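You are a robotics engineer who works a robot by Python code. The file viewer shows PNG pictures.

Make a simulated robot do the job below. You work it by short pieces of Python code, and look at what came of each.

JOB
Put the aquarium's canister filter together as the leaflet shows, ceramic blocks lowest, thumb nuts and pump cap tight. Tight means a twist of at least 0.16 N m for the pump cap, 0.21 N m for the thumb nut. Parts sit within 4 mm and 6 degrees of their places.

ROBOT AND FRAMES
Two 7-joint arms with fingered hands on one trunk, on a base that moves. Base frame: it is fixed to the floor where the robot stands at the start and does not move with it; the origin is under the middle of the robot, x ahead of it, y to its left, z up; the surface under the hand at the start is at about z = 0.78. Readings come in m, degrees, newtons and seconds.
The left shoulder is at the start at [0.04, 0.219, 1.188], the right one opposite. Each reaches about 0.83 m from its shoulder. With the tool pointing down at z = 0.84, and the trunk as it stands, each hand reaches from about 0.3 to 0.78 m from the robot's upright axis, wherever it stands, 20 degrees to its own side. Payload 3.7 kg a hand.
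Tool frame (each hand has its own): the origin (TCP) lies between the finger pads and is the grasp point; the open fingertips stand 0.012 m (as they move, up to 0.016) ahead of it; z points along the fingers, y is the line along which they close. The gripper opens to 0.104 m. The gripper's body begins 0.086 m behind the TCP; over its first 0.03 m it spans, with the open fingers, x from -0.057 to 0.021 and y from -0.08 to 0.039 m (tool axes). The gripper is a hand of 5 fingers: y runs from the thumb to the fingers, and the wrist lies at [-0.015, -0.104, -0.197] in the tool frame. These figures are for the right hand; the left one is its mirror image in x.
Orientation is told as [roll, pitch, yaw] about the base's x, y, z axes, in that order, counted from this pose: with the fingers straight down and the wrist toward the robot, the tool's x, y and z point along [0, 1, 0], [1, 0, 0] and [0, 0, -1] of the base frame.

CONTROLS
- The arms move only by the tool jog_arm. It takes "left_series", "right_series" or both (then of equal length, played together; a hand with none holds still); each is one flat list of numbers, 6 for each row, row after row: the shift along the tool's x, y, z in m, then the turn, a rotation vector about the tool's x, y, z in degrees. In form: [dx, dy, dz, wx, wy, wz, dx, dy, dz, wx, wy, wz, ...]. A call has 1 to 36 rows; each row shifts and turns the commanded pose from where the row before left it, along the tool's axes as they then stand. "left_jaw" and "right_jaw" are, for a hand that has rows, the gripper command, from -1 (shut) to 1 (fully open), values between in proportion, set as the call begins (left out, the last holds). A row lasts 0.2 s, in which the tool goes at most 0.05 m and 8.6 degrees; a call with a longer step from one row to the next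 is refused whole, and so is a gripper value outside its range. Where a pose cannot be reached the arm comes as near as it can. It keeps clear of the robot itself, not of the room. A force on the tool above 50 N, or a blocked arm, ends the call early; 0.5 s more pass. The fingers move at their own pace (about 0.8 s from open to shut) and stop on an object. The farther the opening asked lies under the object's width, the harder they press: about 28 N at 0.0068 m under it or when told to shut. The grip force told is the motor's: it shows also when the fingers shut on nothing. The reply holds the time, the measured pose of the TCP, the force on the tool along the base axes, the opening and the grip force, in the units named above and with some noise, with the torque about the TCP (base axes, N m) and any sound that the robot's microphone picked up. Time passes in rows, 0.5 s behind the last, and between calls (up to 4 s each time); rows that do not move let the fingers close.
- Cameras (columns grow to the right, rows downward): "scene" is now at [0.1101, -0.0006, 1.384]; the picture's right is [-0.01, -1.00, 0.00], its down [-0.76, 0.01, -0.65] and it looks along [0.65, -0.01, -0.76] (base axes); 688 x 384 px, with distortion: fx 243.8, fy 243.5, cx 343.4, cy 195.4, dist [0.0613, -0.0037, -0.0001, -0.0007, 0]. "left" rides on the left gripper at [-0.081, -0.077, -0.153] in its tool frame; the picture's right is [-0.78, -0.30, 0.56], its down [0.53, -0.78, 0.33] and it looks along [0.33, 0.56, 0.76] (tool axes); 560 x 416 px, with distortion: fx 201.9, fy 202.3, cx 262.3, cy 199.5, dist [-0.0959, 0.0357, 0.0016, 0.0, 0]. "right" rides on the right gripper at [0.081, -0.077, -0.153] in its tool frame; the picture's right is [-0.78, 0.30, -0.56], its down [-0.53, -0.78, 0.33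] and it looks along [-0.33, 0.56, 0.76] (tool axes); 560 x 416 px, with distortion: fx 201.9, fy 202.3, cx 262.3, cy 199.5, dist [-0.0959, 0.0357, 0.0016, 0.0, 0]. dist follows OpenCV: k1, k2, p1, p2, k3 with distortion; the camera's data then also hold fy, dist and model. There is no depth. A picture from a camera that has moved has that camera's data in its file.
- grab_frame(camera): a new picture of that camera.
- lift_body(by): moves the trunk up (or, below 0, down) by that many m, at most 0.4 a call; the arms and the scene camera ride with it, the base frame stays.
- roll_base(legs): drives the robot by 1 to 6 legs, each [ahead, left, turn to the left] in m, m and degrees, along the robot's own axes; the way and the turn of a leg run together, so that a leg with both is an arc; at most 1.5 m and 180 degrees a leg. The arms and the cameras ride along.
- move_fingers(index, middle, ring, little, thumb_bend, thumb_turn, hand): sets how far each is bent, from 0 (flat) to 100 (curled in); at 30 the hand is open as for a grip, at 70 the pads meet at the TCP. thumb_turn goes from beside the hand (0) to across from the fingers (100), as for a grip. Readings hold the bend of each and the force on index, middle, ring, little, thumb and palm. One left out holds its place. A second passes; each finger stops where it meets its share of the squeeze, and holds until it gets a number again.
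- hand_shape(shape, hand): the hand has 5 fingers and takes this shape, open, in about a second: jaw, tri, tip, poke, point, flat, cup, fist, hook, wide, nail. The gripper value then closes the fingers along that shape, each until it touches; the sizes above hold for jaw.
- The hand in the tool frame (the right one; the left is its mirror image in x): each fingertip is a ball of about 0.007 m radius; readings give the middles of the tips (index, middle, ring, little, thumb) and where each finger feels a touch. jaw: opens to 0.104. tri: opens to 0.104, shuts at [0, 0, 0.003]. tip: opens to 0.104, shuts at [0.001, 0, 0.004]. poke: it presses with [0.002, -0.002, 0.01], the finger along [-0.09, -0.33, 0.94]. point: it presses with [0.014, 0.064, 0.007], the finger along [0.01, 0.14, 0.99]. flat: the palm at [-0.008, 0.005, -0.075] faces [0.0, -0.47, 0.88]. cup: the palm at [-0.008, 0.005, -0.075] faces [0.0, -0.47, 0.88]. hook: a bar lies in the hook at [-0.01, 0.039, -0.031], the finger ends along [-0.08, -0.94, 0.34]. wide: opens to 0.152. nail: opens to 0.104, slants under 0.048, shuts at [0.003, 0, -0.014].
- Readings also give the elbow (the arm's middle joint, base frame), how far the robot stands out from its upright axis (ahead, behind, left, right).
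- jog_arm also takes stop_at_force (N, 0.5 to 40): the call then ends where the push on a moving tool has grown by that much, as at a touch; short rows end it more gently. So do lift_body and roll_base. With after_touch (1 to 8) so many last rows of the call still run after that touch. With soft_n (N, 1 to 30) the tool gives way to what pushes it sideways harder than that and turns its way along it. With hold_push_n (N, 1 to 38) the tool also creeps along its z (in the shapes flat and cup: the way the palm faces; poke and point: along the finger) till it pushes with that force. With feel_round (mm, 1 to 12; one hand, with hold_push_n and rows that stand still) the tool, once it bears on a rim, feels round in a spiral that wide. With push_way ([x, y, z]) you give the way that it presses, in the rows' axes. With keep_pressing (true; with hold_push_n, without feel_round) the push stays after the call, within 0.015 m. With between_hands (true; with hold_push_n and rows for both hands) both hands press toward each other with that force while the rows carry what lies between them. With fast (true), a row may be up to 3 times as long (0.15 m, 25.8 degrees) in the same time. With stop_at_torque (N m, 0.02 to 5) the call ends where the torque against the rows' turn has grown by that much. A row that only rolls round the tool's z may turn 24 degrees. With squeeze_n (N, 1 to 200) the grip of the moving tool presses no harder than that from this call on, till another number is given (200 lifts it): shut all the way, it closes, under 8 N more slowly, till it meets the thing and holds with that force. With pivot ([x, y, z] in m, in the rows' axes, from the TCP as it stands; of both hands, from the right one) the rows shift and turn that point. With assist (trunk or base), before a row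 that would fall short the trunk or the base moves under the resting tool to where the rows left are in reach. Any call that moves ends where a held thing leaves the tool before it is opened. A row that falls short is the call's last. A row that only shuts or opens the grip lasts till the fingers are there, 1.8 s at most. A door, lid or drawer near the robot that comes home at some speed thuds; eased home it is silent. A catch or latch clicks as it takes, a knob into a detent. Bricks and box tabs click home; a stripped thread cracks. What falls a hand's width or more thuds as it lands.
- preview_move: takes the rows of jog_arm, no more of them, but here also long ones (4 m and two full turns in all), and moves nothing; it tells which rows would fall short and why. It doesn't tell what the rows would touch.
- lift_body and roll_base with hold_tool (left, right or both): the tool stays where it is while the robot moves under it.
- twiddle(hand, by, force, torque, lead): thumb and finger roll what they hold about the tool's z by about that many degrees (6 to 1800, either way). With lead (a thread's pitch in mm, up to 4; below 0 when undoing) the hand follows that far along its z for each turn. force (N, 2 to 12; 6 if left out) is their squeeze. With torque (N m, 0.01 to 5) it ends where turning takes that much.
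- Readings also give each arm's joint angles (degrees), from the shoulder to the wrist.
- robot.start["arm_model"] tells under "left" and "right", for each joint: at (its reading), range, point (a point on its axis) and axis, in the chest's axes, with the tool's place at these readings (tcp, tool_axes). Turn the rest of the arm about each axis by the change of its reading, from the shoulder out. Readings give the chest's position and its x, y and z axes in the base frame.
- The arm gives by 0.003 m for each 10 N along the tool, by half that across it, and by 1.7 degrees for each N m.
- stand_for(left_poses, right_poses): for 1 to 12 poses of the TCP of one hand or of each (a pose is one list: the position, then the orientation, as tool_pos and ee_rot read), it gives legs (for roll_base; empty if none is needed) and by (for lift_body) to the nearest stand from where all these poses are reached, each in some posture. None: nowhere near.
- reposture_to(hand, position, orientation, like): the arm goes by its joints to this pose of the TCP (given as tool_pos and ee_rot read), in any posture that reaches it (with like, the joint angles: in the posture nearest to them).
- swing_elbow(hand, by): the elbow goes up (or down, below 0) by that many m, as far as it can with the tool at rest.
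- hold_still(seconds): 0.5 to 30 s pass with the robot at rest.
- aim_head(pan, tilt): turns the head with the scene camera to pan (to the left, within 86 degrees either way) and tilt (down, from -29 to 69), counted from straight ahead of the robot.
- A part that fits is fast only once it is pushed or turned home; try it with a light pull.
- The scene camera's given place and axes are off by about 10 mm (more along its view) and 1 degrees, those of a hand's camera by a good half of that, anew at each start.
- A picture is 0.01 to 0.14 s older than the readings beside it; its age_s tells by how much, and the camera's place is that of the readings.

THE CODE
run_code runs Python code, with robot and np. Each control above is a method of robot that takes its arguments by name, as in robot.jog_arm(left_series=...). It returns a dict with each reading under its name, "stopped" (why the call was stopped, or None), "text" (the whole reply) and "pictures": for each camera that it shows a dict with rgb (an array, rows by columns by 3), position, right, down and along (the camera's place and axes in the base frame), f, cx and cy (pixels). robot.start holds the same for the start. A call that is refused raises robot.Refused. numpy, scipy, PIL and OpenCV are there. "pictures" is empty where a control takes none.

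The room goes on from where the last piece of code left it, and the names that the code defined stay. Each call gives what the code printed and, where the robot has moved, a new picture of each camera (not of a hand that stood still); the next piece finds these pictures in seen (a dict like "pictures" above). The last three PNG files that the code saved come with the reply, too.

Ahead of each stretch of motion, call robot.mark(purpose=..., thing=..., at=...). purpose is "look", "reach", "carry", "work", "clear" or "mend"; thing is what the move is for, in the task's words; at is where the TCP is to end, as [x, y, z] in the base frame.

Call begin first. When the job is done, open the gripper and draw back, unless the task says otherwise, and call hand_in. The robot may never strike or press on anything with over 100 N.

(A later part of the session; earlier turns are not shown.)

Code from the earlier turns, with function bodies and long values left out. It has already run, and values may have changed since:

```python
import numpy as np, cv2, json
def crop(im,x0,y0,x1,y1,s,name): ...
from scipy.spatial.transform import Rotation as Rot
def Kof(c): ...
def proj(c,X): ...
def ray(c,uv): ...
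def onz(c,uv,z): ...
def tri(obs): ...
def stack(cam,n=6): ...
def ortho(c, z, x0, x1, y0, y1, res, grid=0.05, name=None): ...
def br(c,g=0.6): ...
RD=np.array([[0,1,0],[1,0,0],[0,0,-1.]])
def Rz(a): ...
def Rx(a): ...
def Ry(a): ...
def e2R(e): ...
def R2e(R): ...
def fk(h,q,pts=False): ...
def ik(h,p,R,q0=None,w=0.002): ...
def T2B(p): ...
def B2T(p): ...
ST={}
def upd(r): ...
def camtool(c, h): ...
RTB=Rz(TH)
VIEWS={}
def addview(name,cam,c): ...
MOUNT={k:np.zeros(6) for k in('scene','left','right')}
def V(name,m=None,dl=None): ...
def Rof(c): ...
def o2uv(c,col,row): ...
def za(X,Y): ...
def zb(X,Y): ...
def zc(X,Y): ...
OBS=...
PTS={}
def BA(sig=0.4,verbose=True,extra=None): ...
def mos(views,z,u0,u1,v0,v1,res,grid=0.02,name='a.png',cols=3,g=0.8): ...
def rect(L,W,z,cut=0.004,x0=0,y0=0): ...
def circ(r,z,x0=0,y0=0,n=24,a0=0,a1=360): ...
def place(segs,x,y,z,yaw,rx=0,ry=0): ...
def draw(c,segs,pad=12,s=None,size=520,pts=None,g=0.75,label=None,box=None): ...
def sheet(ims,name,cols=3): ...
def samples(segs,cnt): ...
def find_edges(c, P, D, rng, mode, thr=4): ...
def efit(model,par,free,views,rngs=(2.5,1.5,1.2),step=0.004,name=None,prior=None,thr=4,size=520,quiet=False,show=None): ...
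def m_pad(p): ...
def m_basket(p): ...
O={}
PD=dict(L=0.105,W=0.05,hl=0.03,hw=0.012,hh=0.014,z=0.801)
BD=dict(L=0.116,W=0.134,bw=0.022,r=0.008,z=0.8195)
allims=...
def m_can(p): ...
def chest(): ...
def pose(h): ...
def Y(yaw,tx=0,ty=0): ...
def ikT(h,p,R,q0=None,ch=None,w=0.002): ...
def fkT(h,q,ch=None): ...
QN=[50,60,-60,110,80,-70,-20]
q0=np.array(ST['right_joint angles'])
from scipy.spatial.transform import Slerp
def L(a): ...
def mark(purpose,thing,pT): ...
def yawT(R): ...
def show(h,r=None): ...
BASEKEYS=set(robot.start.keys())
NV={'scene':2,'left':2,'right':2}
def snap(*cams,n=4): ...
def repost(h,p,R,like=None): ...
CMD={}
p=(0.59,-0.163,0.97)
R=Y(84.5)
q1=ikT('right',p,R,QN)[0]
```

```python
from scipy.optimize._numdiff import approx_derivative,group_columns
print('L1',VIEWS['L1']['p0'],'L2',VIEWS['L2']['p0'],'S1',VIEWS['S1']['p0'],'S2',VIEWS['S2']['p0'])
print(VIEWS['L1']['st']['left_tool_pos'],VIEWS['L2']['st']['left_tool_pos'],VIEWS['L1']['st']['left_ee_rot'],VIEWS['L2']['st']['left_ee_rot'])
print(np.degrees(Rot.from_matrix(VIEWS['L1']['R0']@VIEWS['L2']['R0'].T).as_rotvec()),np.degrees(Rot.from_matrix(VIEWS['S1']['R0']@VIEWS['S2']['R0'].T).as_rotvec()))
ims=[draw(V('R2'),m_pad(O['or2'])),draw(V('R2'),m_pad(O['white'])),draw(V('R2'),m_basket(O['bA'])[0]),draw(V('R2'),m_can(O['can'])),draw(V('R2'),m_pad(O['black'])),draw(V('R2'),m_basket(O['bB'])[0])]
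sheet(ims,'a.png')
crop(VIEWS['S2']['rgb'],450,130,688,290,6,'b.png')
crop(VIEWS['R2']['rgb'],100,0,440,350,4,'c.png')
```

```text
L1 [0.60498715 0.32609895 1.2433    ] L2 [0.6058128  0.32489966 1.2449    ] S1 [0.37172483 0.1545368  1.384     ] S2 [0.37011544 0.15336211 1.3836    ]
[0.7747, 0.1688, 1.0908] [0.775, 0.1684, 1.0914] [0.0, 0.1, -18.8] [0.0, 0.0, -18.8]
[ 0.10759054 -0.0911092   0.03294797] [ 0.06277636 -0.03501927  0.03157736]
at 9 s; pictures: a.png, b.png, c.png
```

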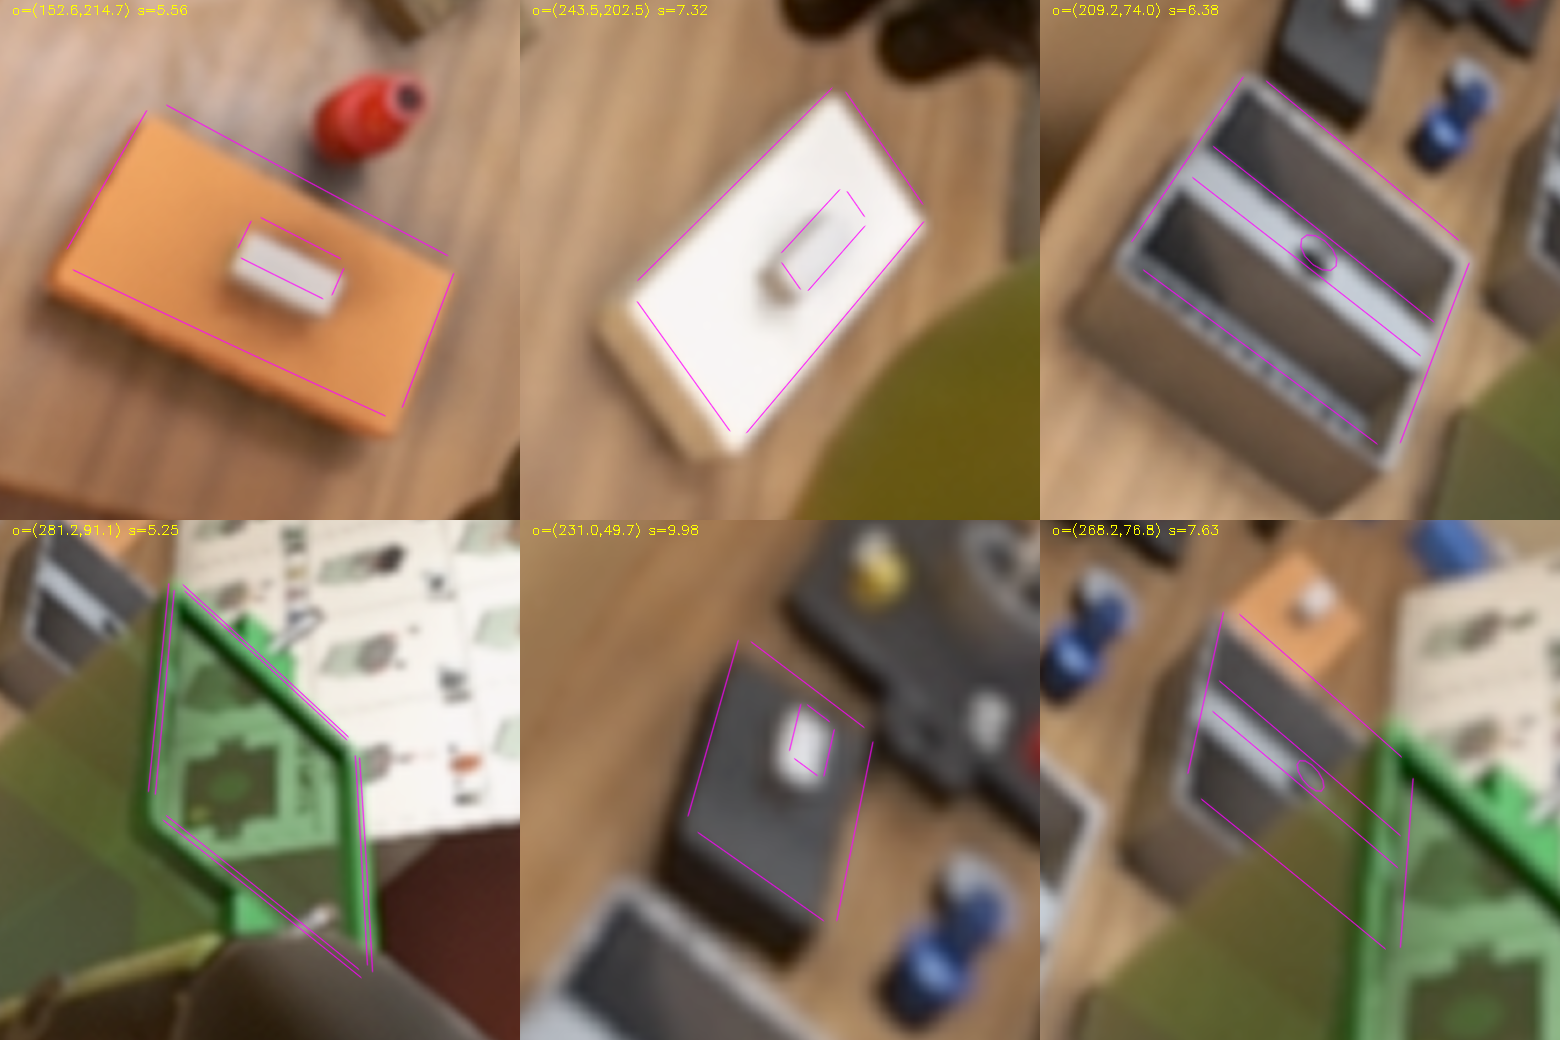

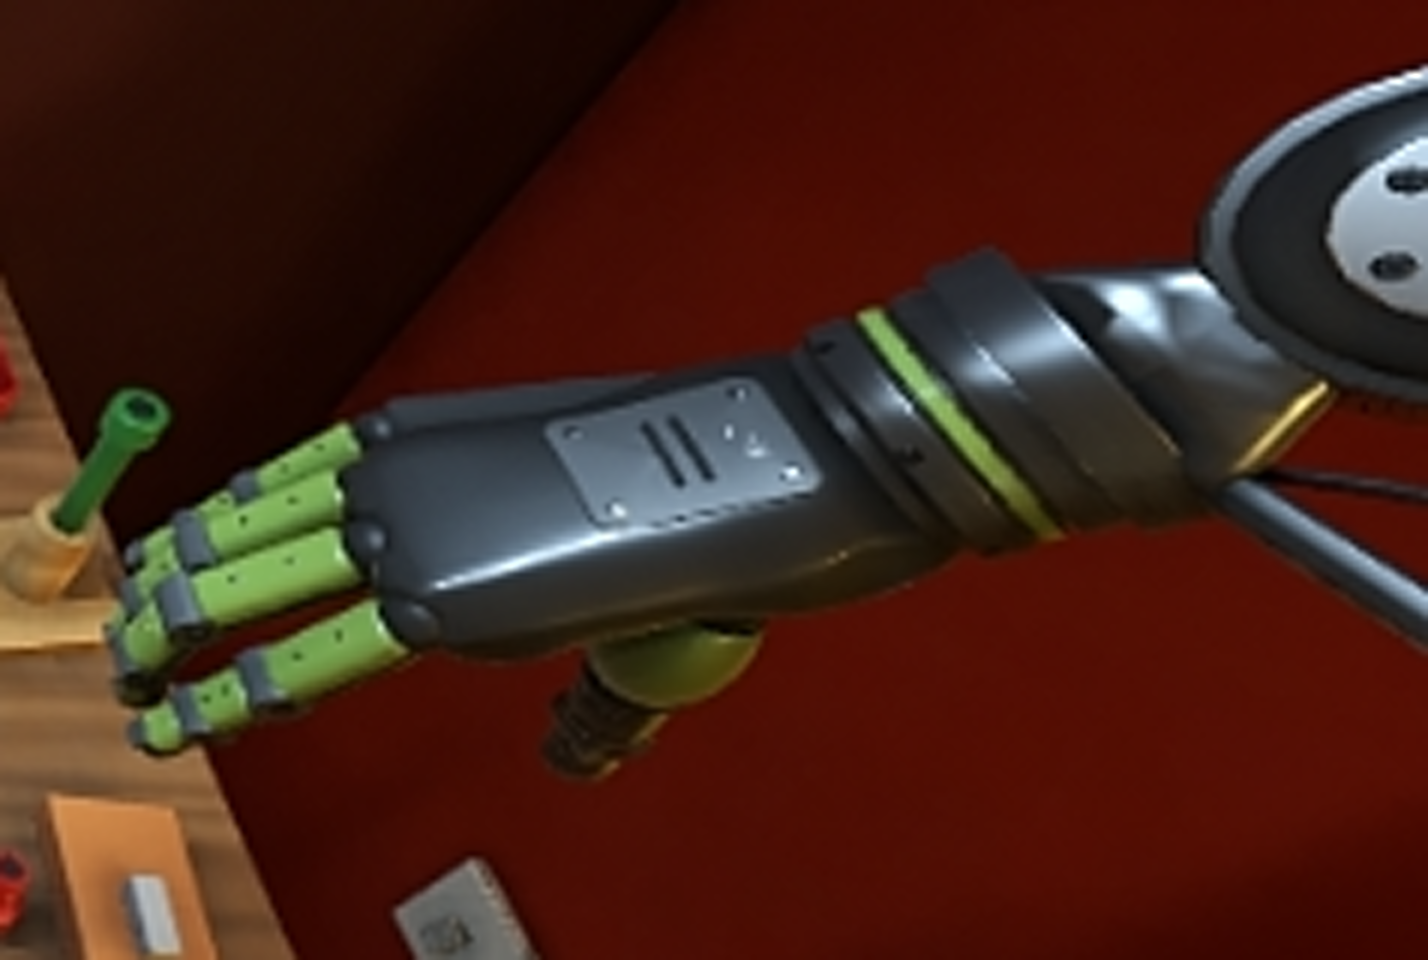

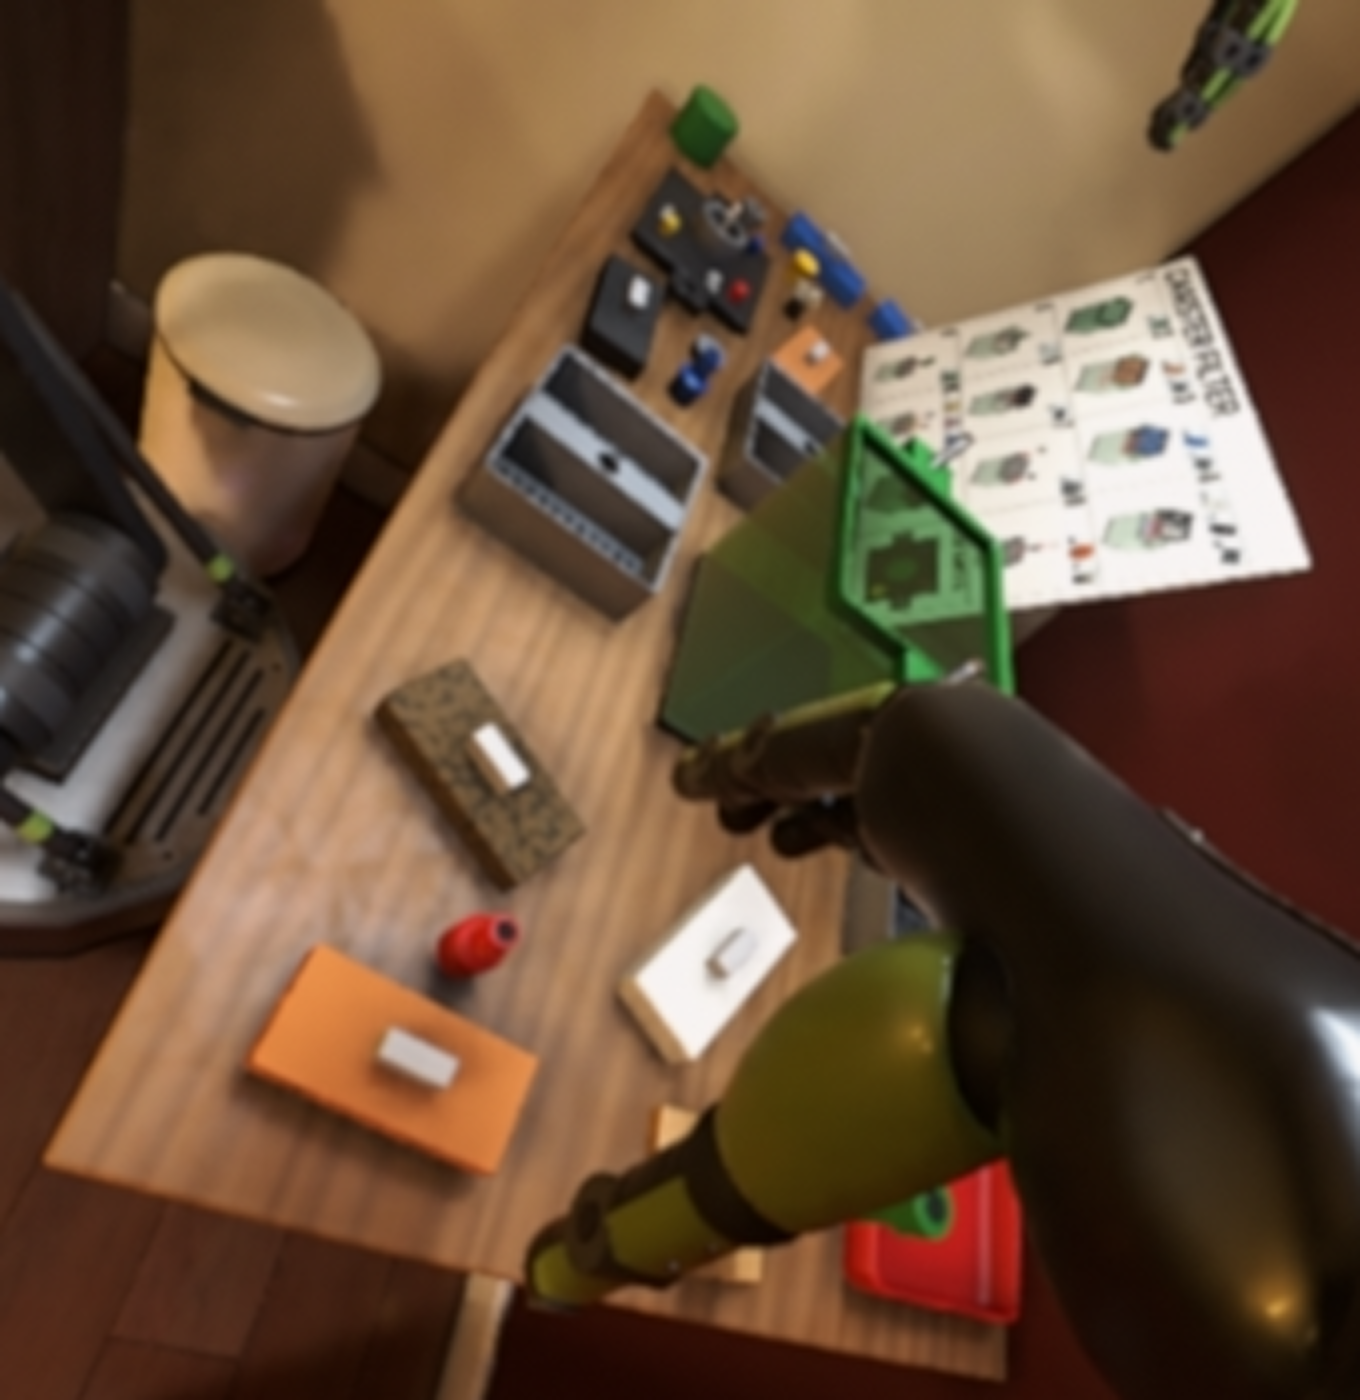

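```python
G={'zt':0.782,'padh':0.018,'bh':0.039,'pL':0.105,'pW':0.05,'hl':0.03,'hw':0.012,'hh':0.0135,'bL':0.114,'bW':0.1333,'bw':0.0223,'br':0.0078}
GS={'zt':30,'padh':0.01,'bh':3,'pL':1,'pW':1,'hl':1,'hw':1,'hh':1,'bL':1,'bW':1,'bw':1,'br':1}
OBJ={}
def isang(k): return k.split('.')[-1] in('yaw','rx','ry')
def addobj(name,model,own,link,views,sig=None,step=0.005):
    for k,v in own.items(): G[name+'.'+k]=float(v); GS[name+'.'+k]=(sig or {}).get(k,30)
    OBJ[name]=dict(model=model,own=list(own),link=link,views=list(views),E={},step=step)
def opar(name,g=None):
    g=G if g is None else g; o=OBJ[name]
    p={k:g[name+'.'+k] for k in o['own']}
    for k,v in o['link'].items(): p[k]=sum(g[a] if isinstance(a,str) else a for a in v) if isinstance(v,tuple) else (g[v] if isinstance(v,str) else v)
    return p
def osegs(name,g=None):
    s=OBJ[name]['model'](opar(name,g)); return s if isinstance(s,tuple) else (s,[0]*len(s))
HM={}
def handmask(cam):
    return HM.get(cam)
def detect(name,views=None,rng=1.5,thr=4):
    o=OBJ[name]; segs,md=osegs(name)
    if 'cnt' not in o: o['cnt']=[max(1,int(np.linalg.norm(b-a)/o['step'])) for a,b in segs]
    P,D=samples(segs,o['cnt'])
    for v in views or o['views']:
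        if v not in o['views']: o['views'].append(v)
        o['E'][v]=find_edges(V(v),P,D,rng,np.repeat(md,o['cnt']),thr)
def oshow(pairs,name='a.png',cols=4,size=400):
    ims=[]
    for n,v in pairs:
        E=OBJ[n]['E'].get(v); ims.append(draw(V(v),osegs(n)[0],pts=E[0][E[2]] if E else None,label=n+' '+v,size=size))
    sheet(ims,name,cols)
G0={}
def GFIT(views=None,objs=None,mounts=True,verbose=True,esig=0.9,psig=0.4):
    vn=[v for v in VIEWS if any(v in o['E'] for o in OBJ.values()) or any(v in o for o in OBS.values())]
    names=[k for k in OBS if len(OBS[k])>=2]; gk=list(G); cams=list(MOUNT)
    for k in names:
        if k not in PTS: PTS[k]=tri([(V(v),np.array(uv,float)) for v,uv in OBS[k].items()])[0]
    for k in gk: G0.setdefault(k,G[k])
    gsc=np.array([1. if isang(k) else 1000. for k in gk])
    o1=18;o2=o1+6*len(vn);o3=o2+3*len(names)
    x=np.r_[np.concatenate([MOUNT[c] for c in cams]),np.concatenate([VIEWS[v]['dl'] for v in vn]),np.concatenate([PTS[k]*1000 for k in names]),np.array([G[k] for k in gk])*gsc]
    xp=np.zeros_like(x); xp[o2:o3]=x[o2:o3]; xp[o3:]=np.array([G0[k] for k in gk])*gsc
    sp=np.r_[[8,8,10,.8,.8,.8],[4,4,5,.5,.5,.5]*2,np.concatenate([VIEWS[v].get('sig',[.7,.7,.7,.07,.07,.07]) for v in vn]),np.full(o3-o2,1e3),[GS[k] for k in gk]]
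    vi={v:j for j,v in enumerate(vn)}; gi={k:o3+i for i,k in enumerate(gk)}
    def cam(v,x,d=None):
        ci=cams.index(VIEWS[v]['cam']); j=vi[v]; e=x[o1+6*j:o1+6*j+6]
        return V(v,x[6*ci:6*ci+6],e if d is None else e+d)
    def jacs(c,cs,P):
        uv=proj(c,P); Jc=np.stack([(proj(k,P)-uv)/0.01 for k in cs],-1); JP=np.stack([(proj(c,P+1e-5*np.eye(3)[a])-uv)/0.01 for a in range(3)],-1)
        return uv,Jc,JP
    for it in range(8):
        H=np.diag(1/sp**2); gr=(x-xp)/sp**2; g=dict(zip(gk,x[o3:]/gsc)); tot=[]
        C={v:(cam(v,x),[cam(v,x,0.01*np.eye(6)[a]) for a in range(6)]) for v in vn}
        def acc(v,r,Jc,Jo,idx,s):
            ci=cams.index(VIEWS[v]['cam']); j=vi[v]; w=1/(1+(r/0.5)**2)/s**2
            I=np.r_[np.arange(6*ci,6*ci+6),np.arange(o1+6*j,o1+6*j+6),idx].astype(int); J=np.c_[Jc,Jc,Jo]
            H[np.ix_(I,I)]+=J.T@(w[:,None]*J); gr[I]+=J.T@(w*r); tot.append(r)
        for i,k in enumerate(names):
            for v,uv in OBS[k].items():
                u,Jc,JP=jacs(*C[v],x[o2+3*i:o2+3*i+3][None]/1000); acc(v,u[0]-uv,Jc[0],JP[0],np.arange(o2+3*i,o2+3*i+3),psig)
        for n,o in OBJ.items():
            if not o['E']: continue
            ks=[n+'.'+k for k in o['own']]
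            for v in o['link'].values(): ks+=[a for a in (v if isinstance(v,tuple) else (v,)) if isinstance(a,str) and a not in ks]
            P=samples(osegs(n,g)[0],o['cnt'])[0]; dP=[]
            for k in ks:
                g2=dict(g); g2[k]+=0.01/(1. if isang(k) else 1000.); dP.append((samples(osegs(n,g2)[0],o['cnt'])[0]-P)*1000/0.01)
            dP=np.stack(dP,-1)
            for v,(q,nn,ok) in o['E'].items():
                if not ok.any(): continue
                u,Jc,JP=jacs(*C[v],P[ok]); N=nn[ok]
                acc(v,((u-q[ok])*N).sum(1),np.einsum('ni,nij->nj',N,Jc),np.einsum('ni,nij,njk->nk',N,JP,dP[ok]),[gi[k] for k in ks],esig*max(1,np.sqrt(ok.sum()/30)))
        dx=-np.linalg.solve(H,gr); x=x+dx
        if np.abs(dx).max()<0.02: break
    sd=np.sqrt(np.diag(np.linalg.inv(H)))
    for i,c in enumerate(cams):
        MOUNT[c]=x[6*i:6*i+6]
        if verbose: print(c,np.round(MOUNT[c],2),'+-',np.round(sd[6*i:6*i+6],2))
    for j,v in enumerate(vn): VIEWS[v]['dl']=x[o1+6*j:o1+6*j+6]
    for i,k in enumerate(names): PTS[k]=x[o2+3*i:o2+3*i+3]/1000
    G.update(zip(gk,map(float,x[o3:]/gsc))); GFIT.sd=dict(zip(gk,sd[o3:])); GFIT.psd={k:sd[o2+3*i:o2+3*i+3] for i,k in enumerate(names)}
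    if verbose: print('med',np.median(np.abs(np.concatenate(tot))),'it',it,{k:(round(G[k],4),round(GFIT.sd[k],1)) for k in gk if '.' not in k})
def oprint(*ns):
    for n in ns: print(n,{k:(round(G[n+'.'+k],2 if isang(k) else 4),round(GFIT.sd.get(n+'.'+k,-1),1)) for k in OBJ[n]['own']})
PLINK=dict(z=('zt','padh'),L='pL',W='pW',hl='hl',hw='hw',hh='hh'); BLINK=dict(z=('zt','bh'),L='bL',W='bW',bw='bw',r='br')
xy=lambda o:{k:o[k] for k in('x','y','yaw')}
for n,vs in(('or1',['S1','S2','L1','L0','S0']),('or2',['S1','S2','R1','S0','R0']),('black',['S1','S2','L1','L0','S0']),('white',['S1','S2','R1','R0'])): addobj(n,m_pad,xy(O[n]),PLINK,vs)
for n,vs in(('bA',['S1','S2','L1','R1','L0','R0','S0']),('bB',['S1','S2','L1','L0','S0','R0']),('bC',['L1','R1'])): addobj(n,m_basket,xy(O[n]),BLINK,vs)
def zr(X,Y): return np.array([100+(X+.5)/4-.5,(Y+.5)/4-.5])
OBS['bA']['R2']=zr(608,461);OBS['hdirty']['R2']=zr(500,754);OBS['hor2']['R2']=zr(420,1053);OBS['lTR']['R2']=zr(1311,568);OBS['hblack']['R2']=zr(641,289);OBS['tube']['R2']=zr(935,1211);OBS['hor1']['R2']=zr(819,349);OBS['yk']['R2']=zr(806,260);OBS['lBL']['R2']=zr(864,346)
OBS['lTL']=dict(S0=(160+356.5/4-.5,30+54.5/4-.5),L0=(180+48.5/7-.5,428.5/7-.5),R2=zr(1195,256))
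OBS['red']=dict(S1=zb(911,626),R2=zr(506,930),R1=proj(V('R1'),[0.6005,-0.1147,0.802])[0])
for n in OBJ: detect(n)
GFIT()
for n in('or2','white','bA'): detect(n,['R2'])
for n in OBJ: detect(n,rng=1.2)
GFIT(); oprint(*OBJ)
oshow([('or2','R2'),('or2','S2'),('white','R2'),('bA','R2'),('bA','S2'),('or1','L1'),('black','S2'),('bC','R1')])
for k in OBS: print(k,np.round(PTS[k],4),{v:np.round(proj(V(v),PTS[k])[0]-uv,1).tolist() for v,uv in OBS[k].items()})
```

```text
scene [ 9.61 -7.96  3.19  0.88  0.25  0.47] +- [2.09 2.58 2.75 0.13 0.15 0.15]
left [ 4.29  0.1   0.15  0.41 -0.29 -0.43] +- [2.31 2.13 2.75 0.14 0.14 0.17]
right [-1.47 -9.04  1.1   0.05 -0.58 -0.01] +- [1.96 1.54 2.51 0.13 0.13 0.16]
med 0.11886507791742565 it 7 {'zt': (0.7824, 3.3), 'padh': (0.018, 0.0), 'bh': (0.038, 0.7), 'pL': (0.1051, 0.5), 'pW': (0.0499, 0.3), 'hl': (0.03, 0.8), 'hw': (0.0119, 0.4), 'hh': (0.0134, 0.5), 'bL': (0.1139, 0.4), 'bW': (0.1333, 0.5), 'bw': (0.0224, 0.3), 'br': (0.0078, 0.3)}
scene [ 9.83 -8.31  3.57  0.89  0.25  0.46] +- [2.05 2.55 2.73 0.13 0.15 0.15]
left [ 4.15 -0.26  0.53  0.41 -0.3  -0.45] +- [2.27 2.08 2.73 0.14 0.14 0.16]
right [-1.26 -9.25  1.51  0.06 -0.58 -0.03] +- [1.92 1.5  2.48 0.13 0.13 0.16]
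med 0.12077819917885059 it 7 {'zt': (0.7823, 3.3), 'padh': (0.018, 0.0), 'bh': (0.0378, 0.6), 'pL': (0.1049, 0.4), 'pW': (0.0499, 0.3), 'hl': (0.0299, 0.7), 'hw': (0.0119, 0.4), 'hh': (0.0134, 0.5), 'bL': (0.1139, 0.4), 'bW': (0.1334, 0.5), 'bw': (0.0225, 0.3), 'br': (0.0077, 0.3)}
or1 {'x': (0.7143, 2.3), 'y': (0.5087, 2.2), 'yaw': (72.19, 0.6)}
or2 {'x': (0.5925, 0.9), 'y': (-0.1649, 0.9), 'yaw': (-5.57, 0.4)}
black {'x': (0.5483, 1.9), 'y': (0.3726, 1.8), 'yaw': (-83.38, 0.5)}
white {'x': (0.732, 1.0), 'y': (-0.0625, 1.0), 'yaw': (58.8, 0.6)}
bA {'x': (0.5743, 1.4), 'y': (0.182, 1.3), 'yaw': (-2.72, 0.3)}
bB {'x': (0.7187, 1.9), 'y': (0.3514, 1.7), 'yaw': (0.98, 0.4)}
bC {'x': (0.8924, 1.5), 'y': (0.0527, 1.4), 'yaw': (0.33, 0.6)}
bA [0.5742 0.1822 0.819 ] {'S0': [-0.1, -0.1], 'L0': [-0.1, 0.1], 'R0': [-0.2, -0.0], 'S1': [-0.2, 0.0], 'L1': [0.2, -0.9], 'R2': [0.1, 0.3]}
bB [0.7192 0.352  0.8185] {'S0': [-0.2, 0.0], 'L0': [-0.1, -0.0], 'R0': [0.2, 0.0], 'S1': [-0.3, 0.3], 'L1': [0.1, -0.2]}
bC [0.8934 0.0528 0.8189] {'L0': [-0.1, -0.0], 'R1': [0.0, 0.1]}
nutR [0.6209 0.4093 0.7986] {'S0': [0.1, 0.0], 'L0': [0.5, 0.0], 'R0': [-0.3, -0.2], 'S1': [0.1, 0.2], 'L1': [-0.1, -0.5]}
lidR [0.5872 0.4676 0.7965] {'S0': [0.1, -0.0], 'L0': [-0.1, -0.0], 'R0': [-0.1, 0.1], 'S1': [-0.0, -0.1]}
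ysp [0.5467 0.5091 0.8109] {'S0': [-0.2, -0.0], 'L0': [-0.0, -0.1], 'S1': [-0.0, 0.1], 'L1': [0.1, -0.1]}
yk [0.6844 0.6591 0.8062] {'S0': [-0.1, 0.4], 'L0': [0.1, 0.1], 'S1': [0.0, -0.1], 'R2': [0.5, -0.1]}
nutL [0.6182 0.6898 0.7966] {'S0': [0.1, -0.0], 'S1': [-0.1, 0.0], 'L1': [0.1, -0.1]}
hblack [0.5483 0.3728 0.8147] {'S0': [-0.1, -0.4], 'L0': [-0.4, -0.1], 'R0': [0.3, -0.0], 'S1': [-0.1, 0.2], 'L1': [0.2, 0.1], 'R2': [-0.1, 0.4]}
hor1 [0.7145 0.5073 0.8138] {'S0': [-0.2, -0.2], 'L0': [-0.2, -0.1], 'R0': [-0.2, 0.1], 'S1': [0.2, 0.2], 'L1': [0.1, -0.1], 'R2': [0.6, 0.2]}
hdirty [ 0.5796 -0.0297  0.8151] {'S0': [0.1, 0.0], 'R0': [-0.1, 0.1], 'S1': [0.3, -0.1], 'R1': [-0.2, -0.2], 'R2': [-0.0, -0.1]}
hor2 [ 0.5921 -0.164   0.8155] {'S0': [0.1, -0.6], 'R0': [0.1, -0.2], 'S1': [-0.1, 0.2], 'R1': [-0.6, 0.2], 'R2': [0.0, 0.4]}
tube [ 0.7573 -0.1738  0.9209] {'S0': [-0.1, 0.2], 'R0': [0.0, 0.4], 'S1': [-0.0, 0.2], 'R1': [0.3, -0.3], 'R2': [0.1, -1.7]}
bush [0.9115 0.1801 0.7909] {'S0': [-0.0, 0.0], 'R0': [0.0, -0.0], 'L1': [0.0, 0.1], 'R1': [0.0, -0.0]}
lTR [0.9495 0.2351 1.0451] {'S0': [0.2, 0.4], 'S1': [0.0, -0.4], 'L1': [-0.1, 0.0], 'R0': [-0.0, 0.2], 'R2': [-0.0, -0.4]}
lBR [0.7966 0.2341 0.7892] {'L0': [-0.2, 0.2], 'L1': [0.1, -0.2]}
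lBL [0.788  0.6481 0.7898] {'S0': [0.1, 0.0], 'L0': [-0.3, 0.2], 'S1': [0.1, 0.1], 'R2': [0.8, -0.0]}
lTL [0.9424 0.6559 1.0459] {'S0': [-0.3, -0.0], 'L0': [0.1, -0.2], 'R2': [-0.1, 0.0]}
red [ 0.6048 -0.1089  0.8265] {'S1': [-0.1, -0.2], 'R2': [-0.2, -0.1], 'R1': [0.2, 0.0]}
at 9 s; pictures: a.png
```

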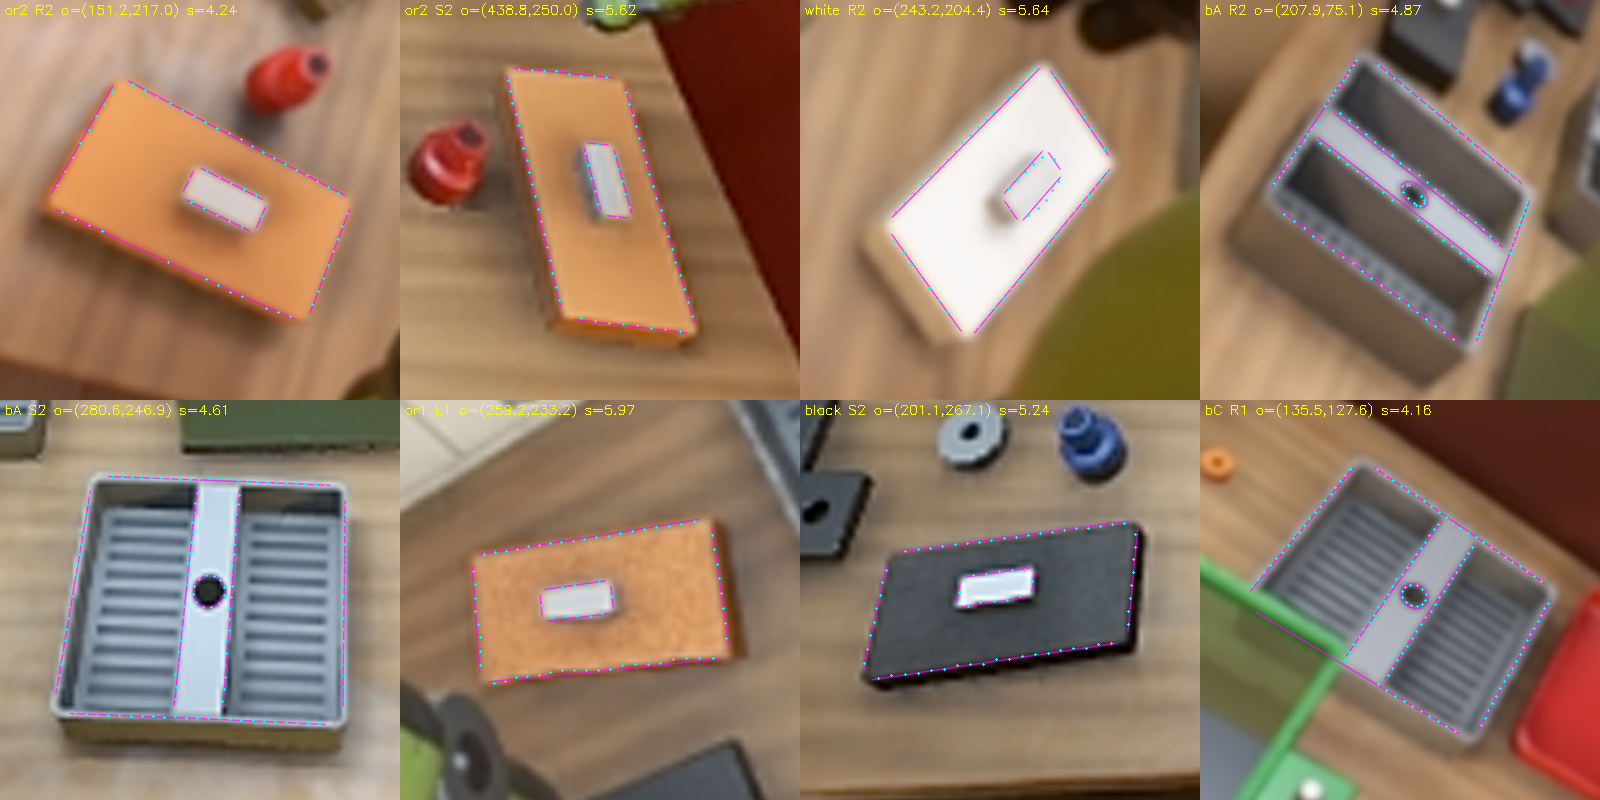

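```python
MIR=np.diag([-1.,1,1])
def vpose(v,h):
    s=VIEWS[v]['st']; return RTB.T@np.array(s[h+'_tool_pos']),RTB.T@e2R(s[h+'_ee_rot'])
def nominal():
    ps=[];Rs=[]
    for v,d in VIEWS.items():
        if d['cam']=='scene': continue
        p,R=vpose(v,d['cam']); a=R.T@(d['p0']-p); B=d['R0']@R
        if d['cam']=='left': a=MIR@a; B=MIR@B@MIR
        ps.append(a);Rs.append(B)
    pm=np.mean(ps,0); Rm=Rot.from_matrix(Rs).mean().as_matrix()
    print('nominal',pm,np.std(ps,0),len(ps),np.degrees(np.std([Rot.from_matrix(r@Rm.T).as_rotvec() for r in Rs],0)))
    pm=np.clip(pm,np.array([0.081,-0.077,-0.153])-0.0005,np.array([0.081,-0.077,-0.153])+0.0005)
    return {'right':(pm,Rm),'left':(MIR@pm,MIR@Rm@MIR)}
NOM=nominal()
def TV(v):
    # the hand view v as a camera in its own tool frame
    d=VIEWS[v]; p,R=NOM[d['cam']]; e=MOUNT[d['cam']]
    o=dict(d); o['position']=p+R.T@e[:3]/1000; o['R']=Rot.from_rotvec(np.radians(e[3:])).as_matrix()@R
    return o
def ball(c,X,r,n=16):
    d=np.array(X)-c['position']; d/=np.linalg.norm(d); a=np.cross(d,[0,0,1.]);a/=np.linalg.norm(a);b=np.cross(d,a)
    t=np.linspace(0,2*np.pi,n+1); P=np.array(X)+r*(np.outer(np.cos(t),a)+np.outer(np.sin(t),b)); return [P[i:i+2] for i in range(n)]
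def tipsegs(v,c=None,h=None):
    h=h or VIEWS[v]['cam']; T=np.array(VIEWS[v]['st'][h+'_fingertips'])
    if c is None: c=TV(v)
    else:
        p,R=vpose(v,h); T=T@R.T+p
    return [ball(c,X,0.007) for X in T]
ims=[]
for v in('R1','R2','L1'):
    ts=tipsegs(v); ims+=[draw(TV(v),sum(ts[:4],[]),label=v,g=0.5),draw(TV(v),ts[4],label=v,g=0.5)]
sheet([ims[i] for i in(0,2,4,1,3,5)],'a.png')
ims=[draw(V('S2'),sum(tipsegs('S2',V('S2'),'right'),[]),g=0.5),draw(V('S2'),sum(tipsegs('S2',V('S2'),'left'),[]),g=0.5),draw(V('S1'),sum(tipsegs('S1',V('S1'),'right'),[]),g=0.5)]
sheet(ims,'b.png')
```

```text
nominal [ 0.0816513  -0.07623535 -0.15241525] [0.00080076 0.00099247 0.00067156] 6 [0.13116888 0.05398747 0.0547078 ]
at 9 s; pictures: a.png, b.png
```

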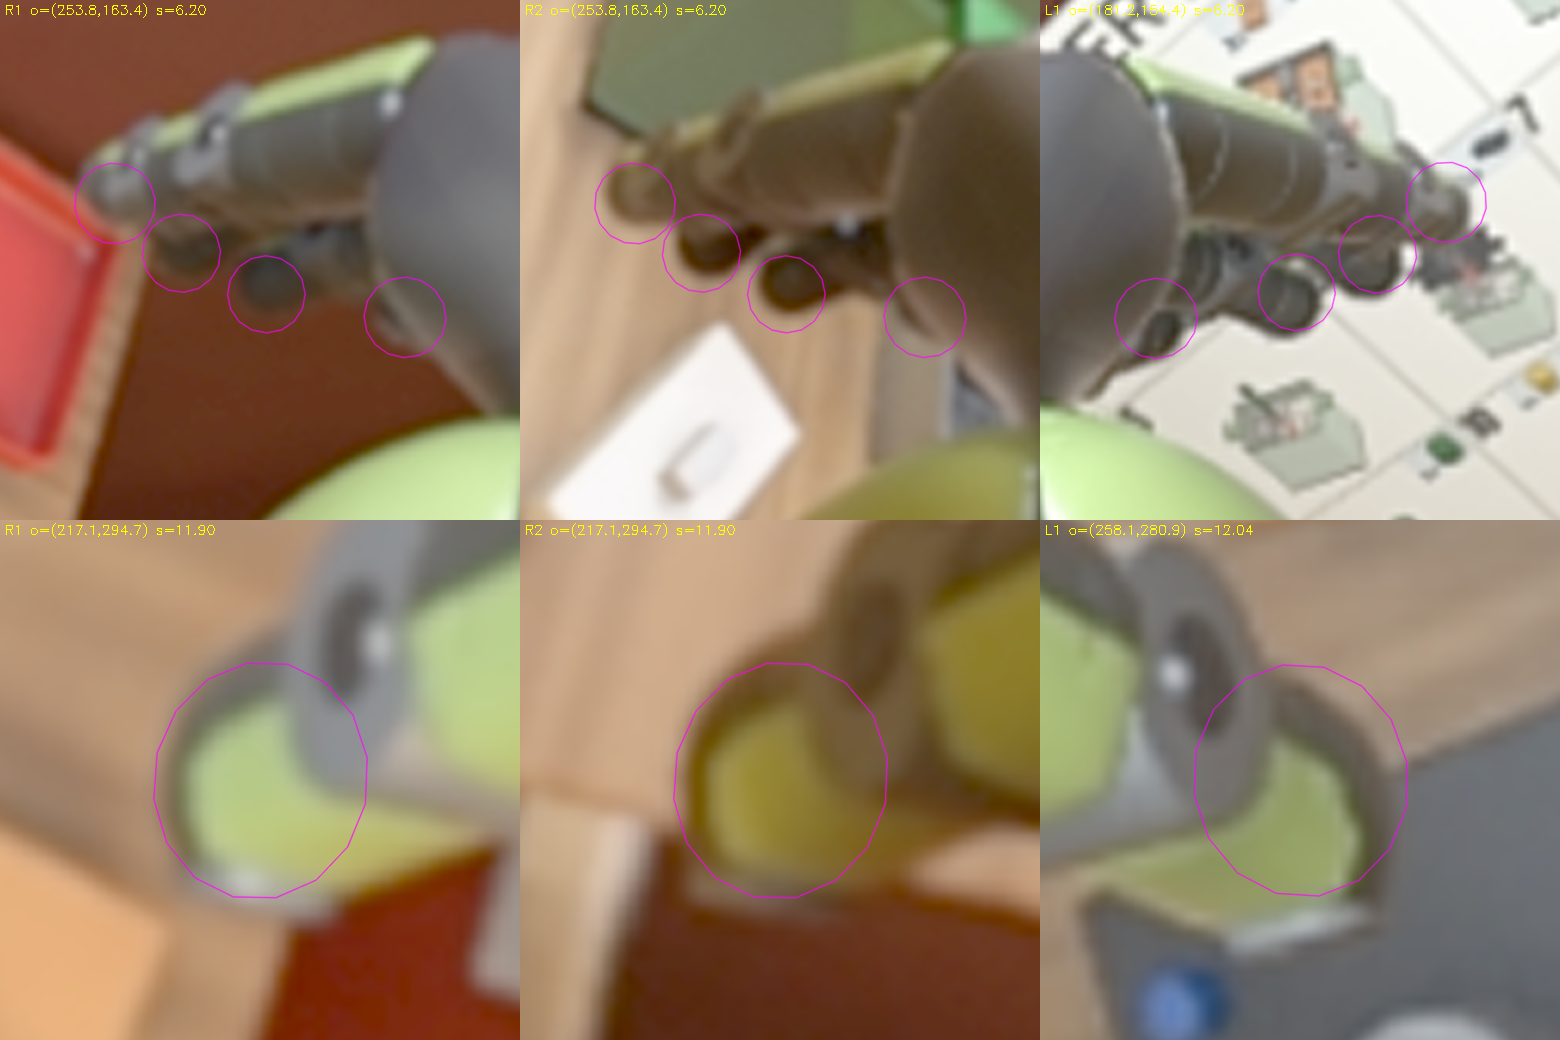

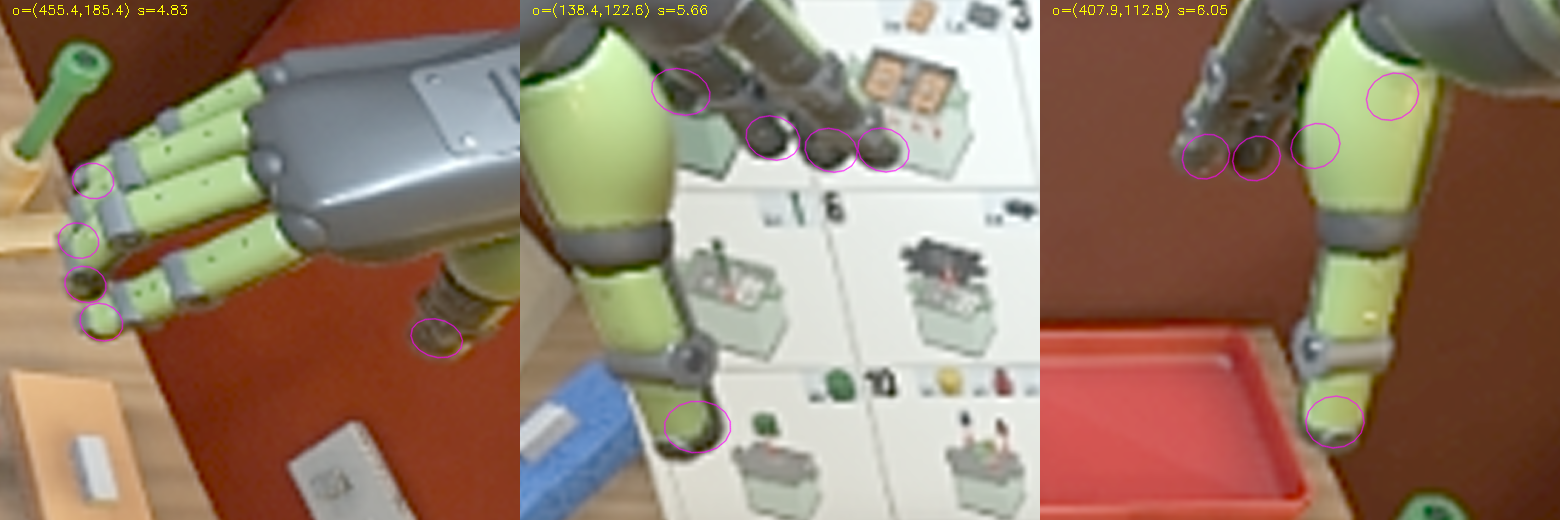

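```python
def meas(h,r=None):
    p,R=pose(h); c=(r or {}).get('pictures',{}).get(h)
    if c is None: c=robot.grab_frame(camera=h)['pictures'][h]
    pn,Rn=NOM[h]; R2=(Rn.T@(Rof(c)@RTB)).T; Rm=Rot.from_matrix([R,R2]).mean().as_matrix()
    p2=RTB.T@np.array(c['position'])-Rm@pn
    return (p+p2)/2,Rm
def dense(p0,R0,wps,blend):
    Ps=[np.array(p0,float)]+[np.array(w[0],float) for w in wps]; Rs=[R0]+[w[1] for w in wps]; n=len(wps)
    sl=Slerp(np.arange(n+1),Rot.from_matrix(Rs))
    lin=lambda s:np.array([np.interp(s,np.arange(n+1),np.array(Ps)[:,k]) for k in range(3)]).T
    ln=[max(np.linalg.norm(Ps[i+1]-Ps[i]),1e-6) for i in range(n)]
    S=np.linspace(0,n,n*200+1); P=lin(S)
    for i in range(1,n):
        b=wps[i-1][2] if len(wps[i-1])>2 else blend
        a0=min(0.5,b/ln[i-1]); a1=min(0.5,b/ln[i])
        if a0<=0: continue
        m=(S>=i-a0)&(S<=i+a1); t=((S[m]-(i-a0))/(a0+a1))[:,None]
        P[m]=(1-t)**2*lin([i-a0])+2*t*(1-t)*Ps[i]+t**2*lin([i+a1])
    return S,P,sl
def plan(h,wps,v=0.04,w=7.5,blend=0.04,N=None,start=None,ramp=2.5):
    p0,R0=start or CMD[h]; S,P,sl=dense(p0,R0,wps,blend); Rr=sl(S)
    ds=np.maximum(np.linalg.norm(np.diff(P,axis=0),axis=1)/v,np.degrees((Rr[:-1].inv()*Rr[1:]).magnitude())/w)+1e-9
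    cs=np.r_[0,np.cumsum(ds)]; tot=cs[-1]
    if N is None: N=int(np.ceil(tot+min(ramp,np.sqrt(tot*ramp)))) if ramp else int(np.ceil(tot)); N=max(N,1)
    k=np.arange(N)+.5; vel=np.minimum(1,np.minimum(k,N-k)/ramp) if ramp else np.ones(N); f=np.cumsum(vel)/vel.sum()
    s=np.clip(np.interp(f*tot,cs,S),0,S[-1]); Pk=np.array([np.interp(s,S,P[:,j]) for j in range(3)]).T; Rk=sl(s).as_matrix()
    return list(zip(Pk,Rk))
def torows(start,poses):
    p,R=start; rows=[]
    for P,RR in poses:
        rows.append(np.r_[R.T@(P-p),np.degrees(Rot.from_matrix(R.T@RR).as_rotvec())]); p,R=P,RR
    return np.array(rows)
def jw(w): return float(np.clip(w/0.052-1,-1,1))
def settle(h,r,target,alpha=0.5):
    pm,Rm=meas(h,r); e=pm-target[0]; er=Rot.from_matrix(Rm@target[1].T).as_rotvec()
    if r.get('stopped') or np.linalg.norm(e)>0.004 or np.linalg.norm(er)>0.03: alpha=1
    CMD[h]=(target[0]+alpha*e,Rot.from_rotvec(alpha*er).as_matrix()@target[1])
    print('   err mm',np.round(e*1000,1),'deg',np.round(np.degrees(er),2))
def check(h,wps,**k):
    ps=plan(h,wps,**k); rows=torows(k.get('start') or CMD[h],ps)
    print(len(rows),'rows;',robot.preview_move(**{h+'_series':L(rows[:36])})['text']); return ps
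def move(h,wps,jaw=None,v=0.04,w=7.5,blend=0.04,tail=0,ramp=2.5,pre=True,alpha=0.5,N=None,**kw):
    ps=plan(h,wps,v,w,blend,ramp=ramp,N=N); ps+=[ps[-1]]*tail; rows=torows(CMD[h],ps)
    assert len(rows)<=36,len(rows)
    if pre:
        t=robot.preview_move(**{h+'_series':L(rows)})['text']
        if not t.startswith('every row is in reach'): print('NOT MOVED:',t); raise RuntimeError('preview')
    a={h+'_series':L(rows)}
    if jaw is not None: a[h+'_jaw']=jw(jaw)
    r=upd(robot.jog_arm(**a,**kw)); show(h,r); settle(h,r,ps[-1],alpha); return r
def rowsdo(h,rows,jaw=None,**kw):
    a={h+'_series':L(rows)}
    if jaw is not None: a[h+'_jaw']=jw(jaw)
    r=upd(robot.jog_arm(**a,**kw)); show(h,r); CMD[h]=meas(h,r); return r
CMD['left']=meas('left'); pm=meas('right'); CMD['right']=((pm[0]+CMD['right'][0])/2,CMD['right'][1])
o=opar('or2'); Rg=Y(o['yaw']+90); pg=np.array([o['x'],o['y'],o['z']])+0.002*Rg[:,0]
mark('reach','ceramic block',pg+[0,0,0.015])
r=move('right',[(pg+[0,0,0.045],Rg)],jaw=0.032)
print(ST['right_fingertips']); snap('scene','right')
```

```text
right t 10.9 p [ 0.5887 -0.1654  0.8456] rpy [ 0.1  0.  84.4] F [ 0.2 -1.4  0. ] M [0.01 0.03 0.02] w 0.0294 g 0.1 ff [0.0, 0.1, 0.0, 0.0, 0.1, 0.1] bend [61.0, 59.0, 57.0, 58.0, 60.0, 100.0]
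   q [39.8, 83.5, -64.1, 109.4, 115.3, -54.0, -76.4] elbow [ 0.34  -0.376  1.153] chest [0.2616 0.1542 1.1874] stopped: None
    right joints allow a turn about the tool's z of : [40.0, -150.0]
   err mm [-2.1 -0.6  0.5] deg [ 0.    0.13 -0.04]
[[0.0055, 0.0193, 0.0034], [-0.0113, 0.022, 0.003], [-0.0278, 0.0245, 0.0009], [-0.043, 0.0253, -0.0121], [0.0007, -0.0179, 0.0022]]
views ['S3', 'R3']
at 11 s; pictures: scene, right
```

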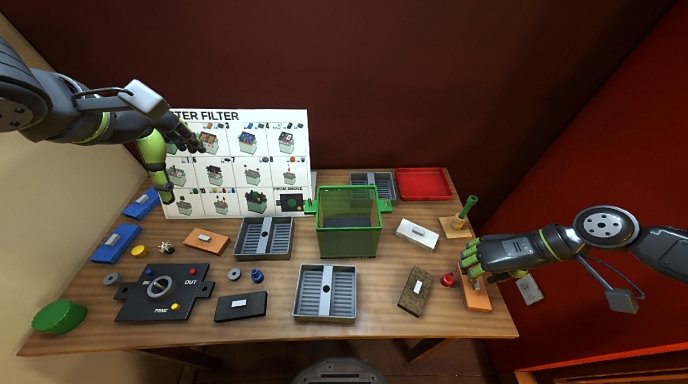

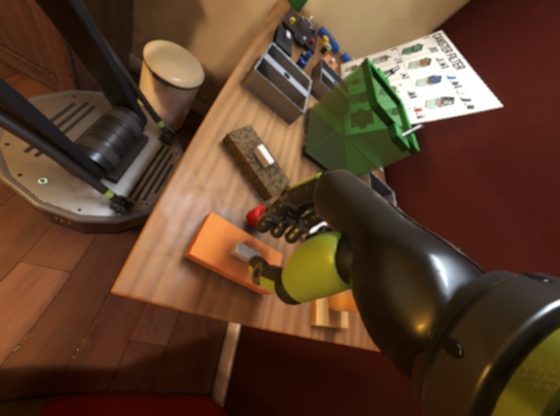

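```python
def profile(c,x,y0=-0.13,y1=0.09,z0=-0.2,z1=0.03,res=0.0003,g=0.55,T=None):
    ys=np.arange(y0,y1,res); zs=np.arange(z0,z1,res); ZZ,YY=np.meshgrid(zs,ys,indexing='ij')
    P=np.c_[np.full(YY.size,x),YY.ravel(),ZZ.ravel()]
    if T is not None: P=P@T[1].T+T[0]
    uv=proj(c,P).astype(np.float32)
    im=cv2.remap((255*(c['rgb']/255.)**g).astype(np.uint8),uv[:,0].reshape(YY.shape),uv[:,1].reshape(YY.shape),cv2.INTER_CUBIC); ov=im.copy()
    for y in np.arange(np.ceil(y0/.02)*.02,y1,.02): k=int((y-y0)/res); cv2.line(ov,(k,0),(k,2000),(0,255,255),1); cv2.putText(im,'%.2f'%y,(k+2,10),0,.4,(255,255,0),1)
    for z in np.arange(np.ceil(z0/.02)*.02,z1,.02): k=int((z-z0)/res); cv2.line(ov,(0,k),(2000,k),(0,255,255),1); cv2.putText(im,'%.2f'%z,(2,k-2),0,.4,(255,255,0),1)
    return cv2.addWeighted(ov,.3,im,.7,0)
sheet([profile(TV('R3'),0.008),profile(V('S3'),0.008,T=vpose('S3','right'))],'a.png')
sheet([profile(TV('R2'),0.008),profile(V('S2'),0.008,T=vpose('S2','right'))],'b.png')
sheet([draw(V('R3'),osegs('or2')[0],size=700),draw(V('R3'),osegs('bA')[0]+osegs('black')[0],size=700)],'c.png')
```

```text
at 11 s; pictures: a.png, b.png, c.png
```

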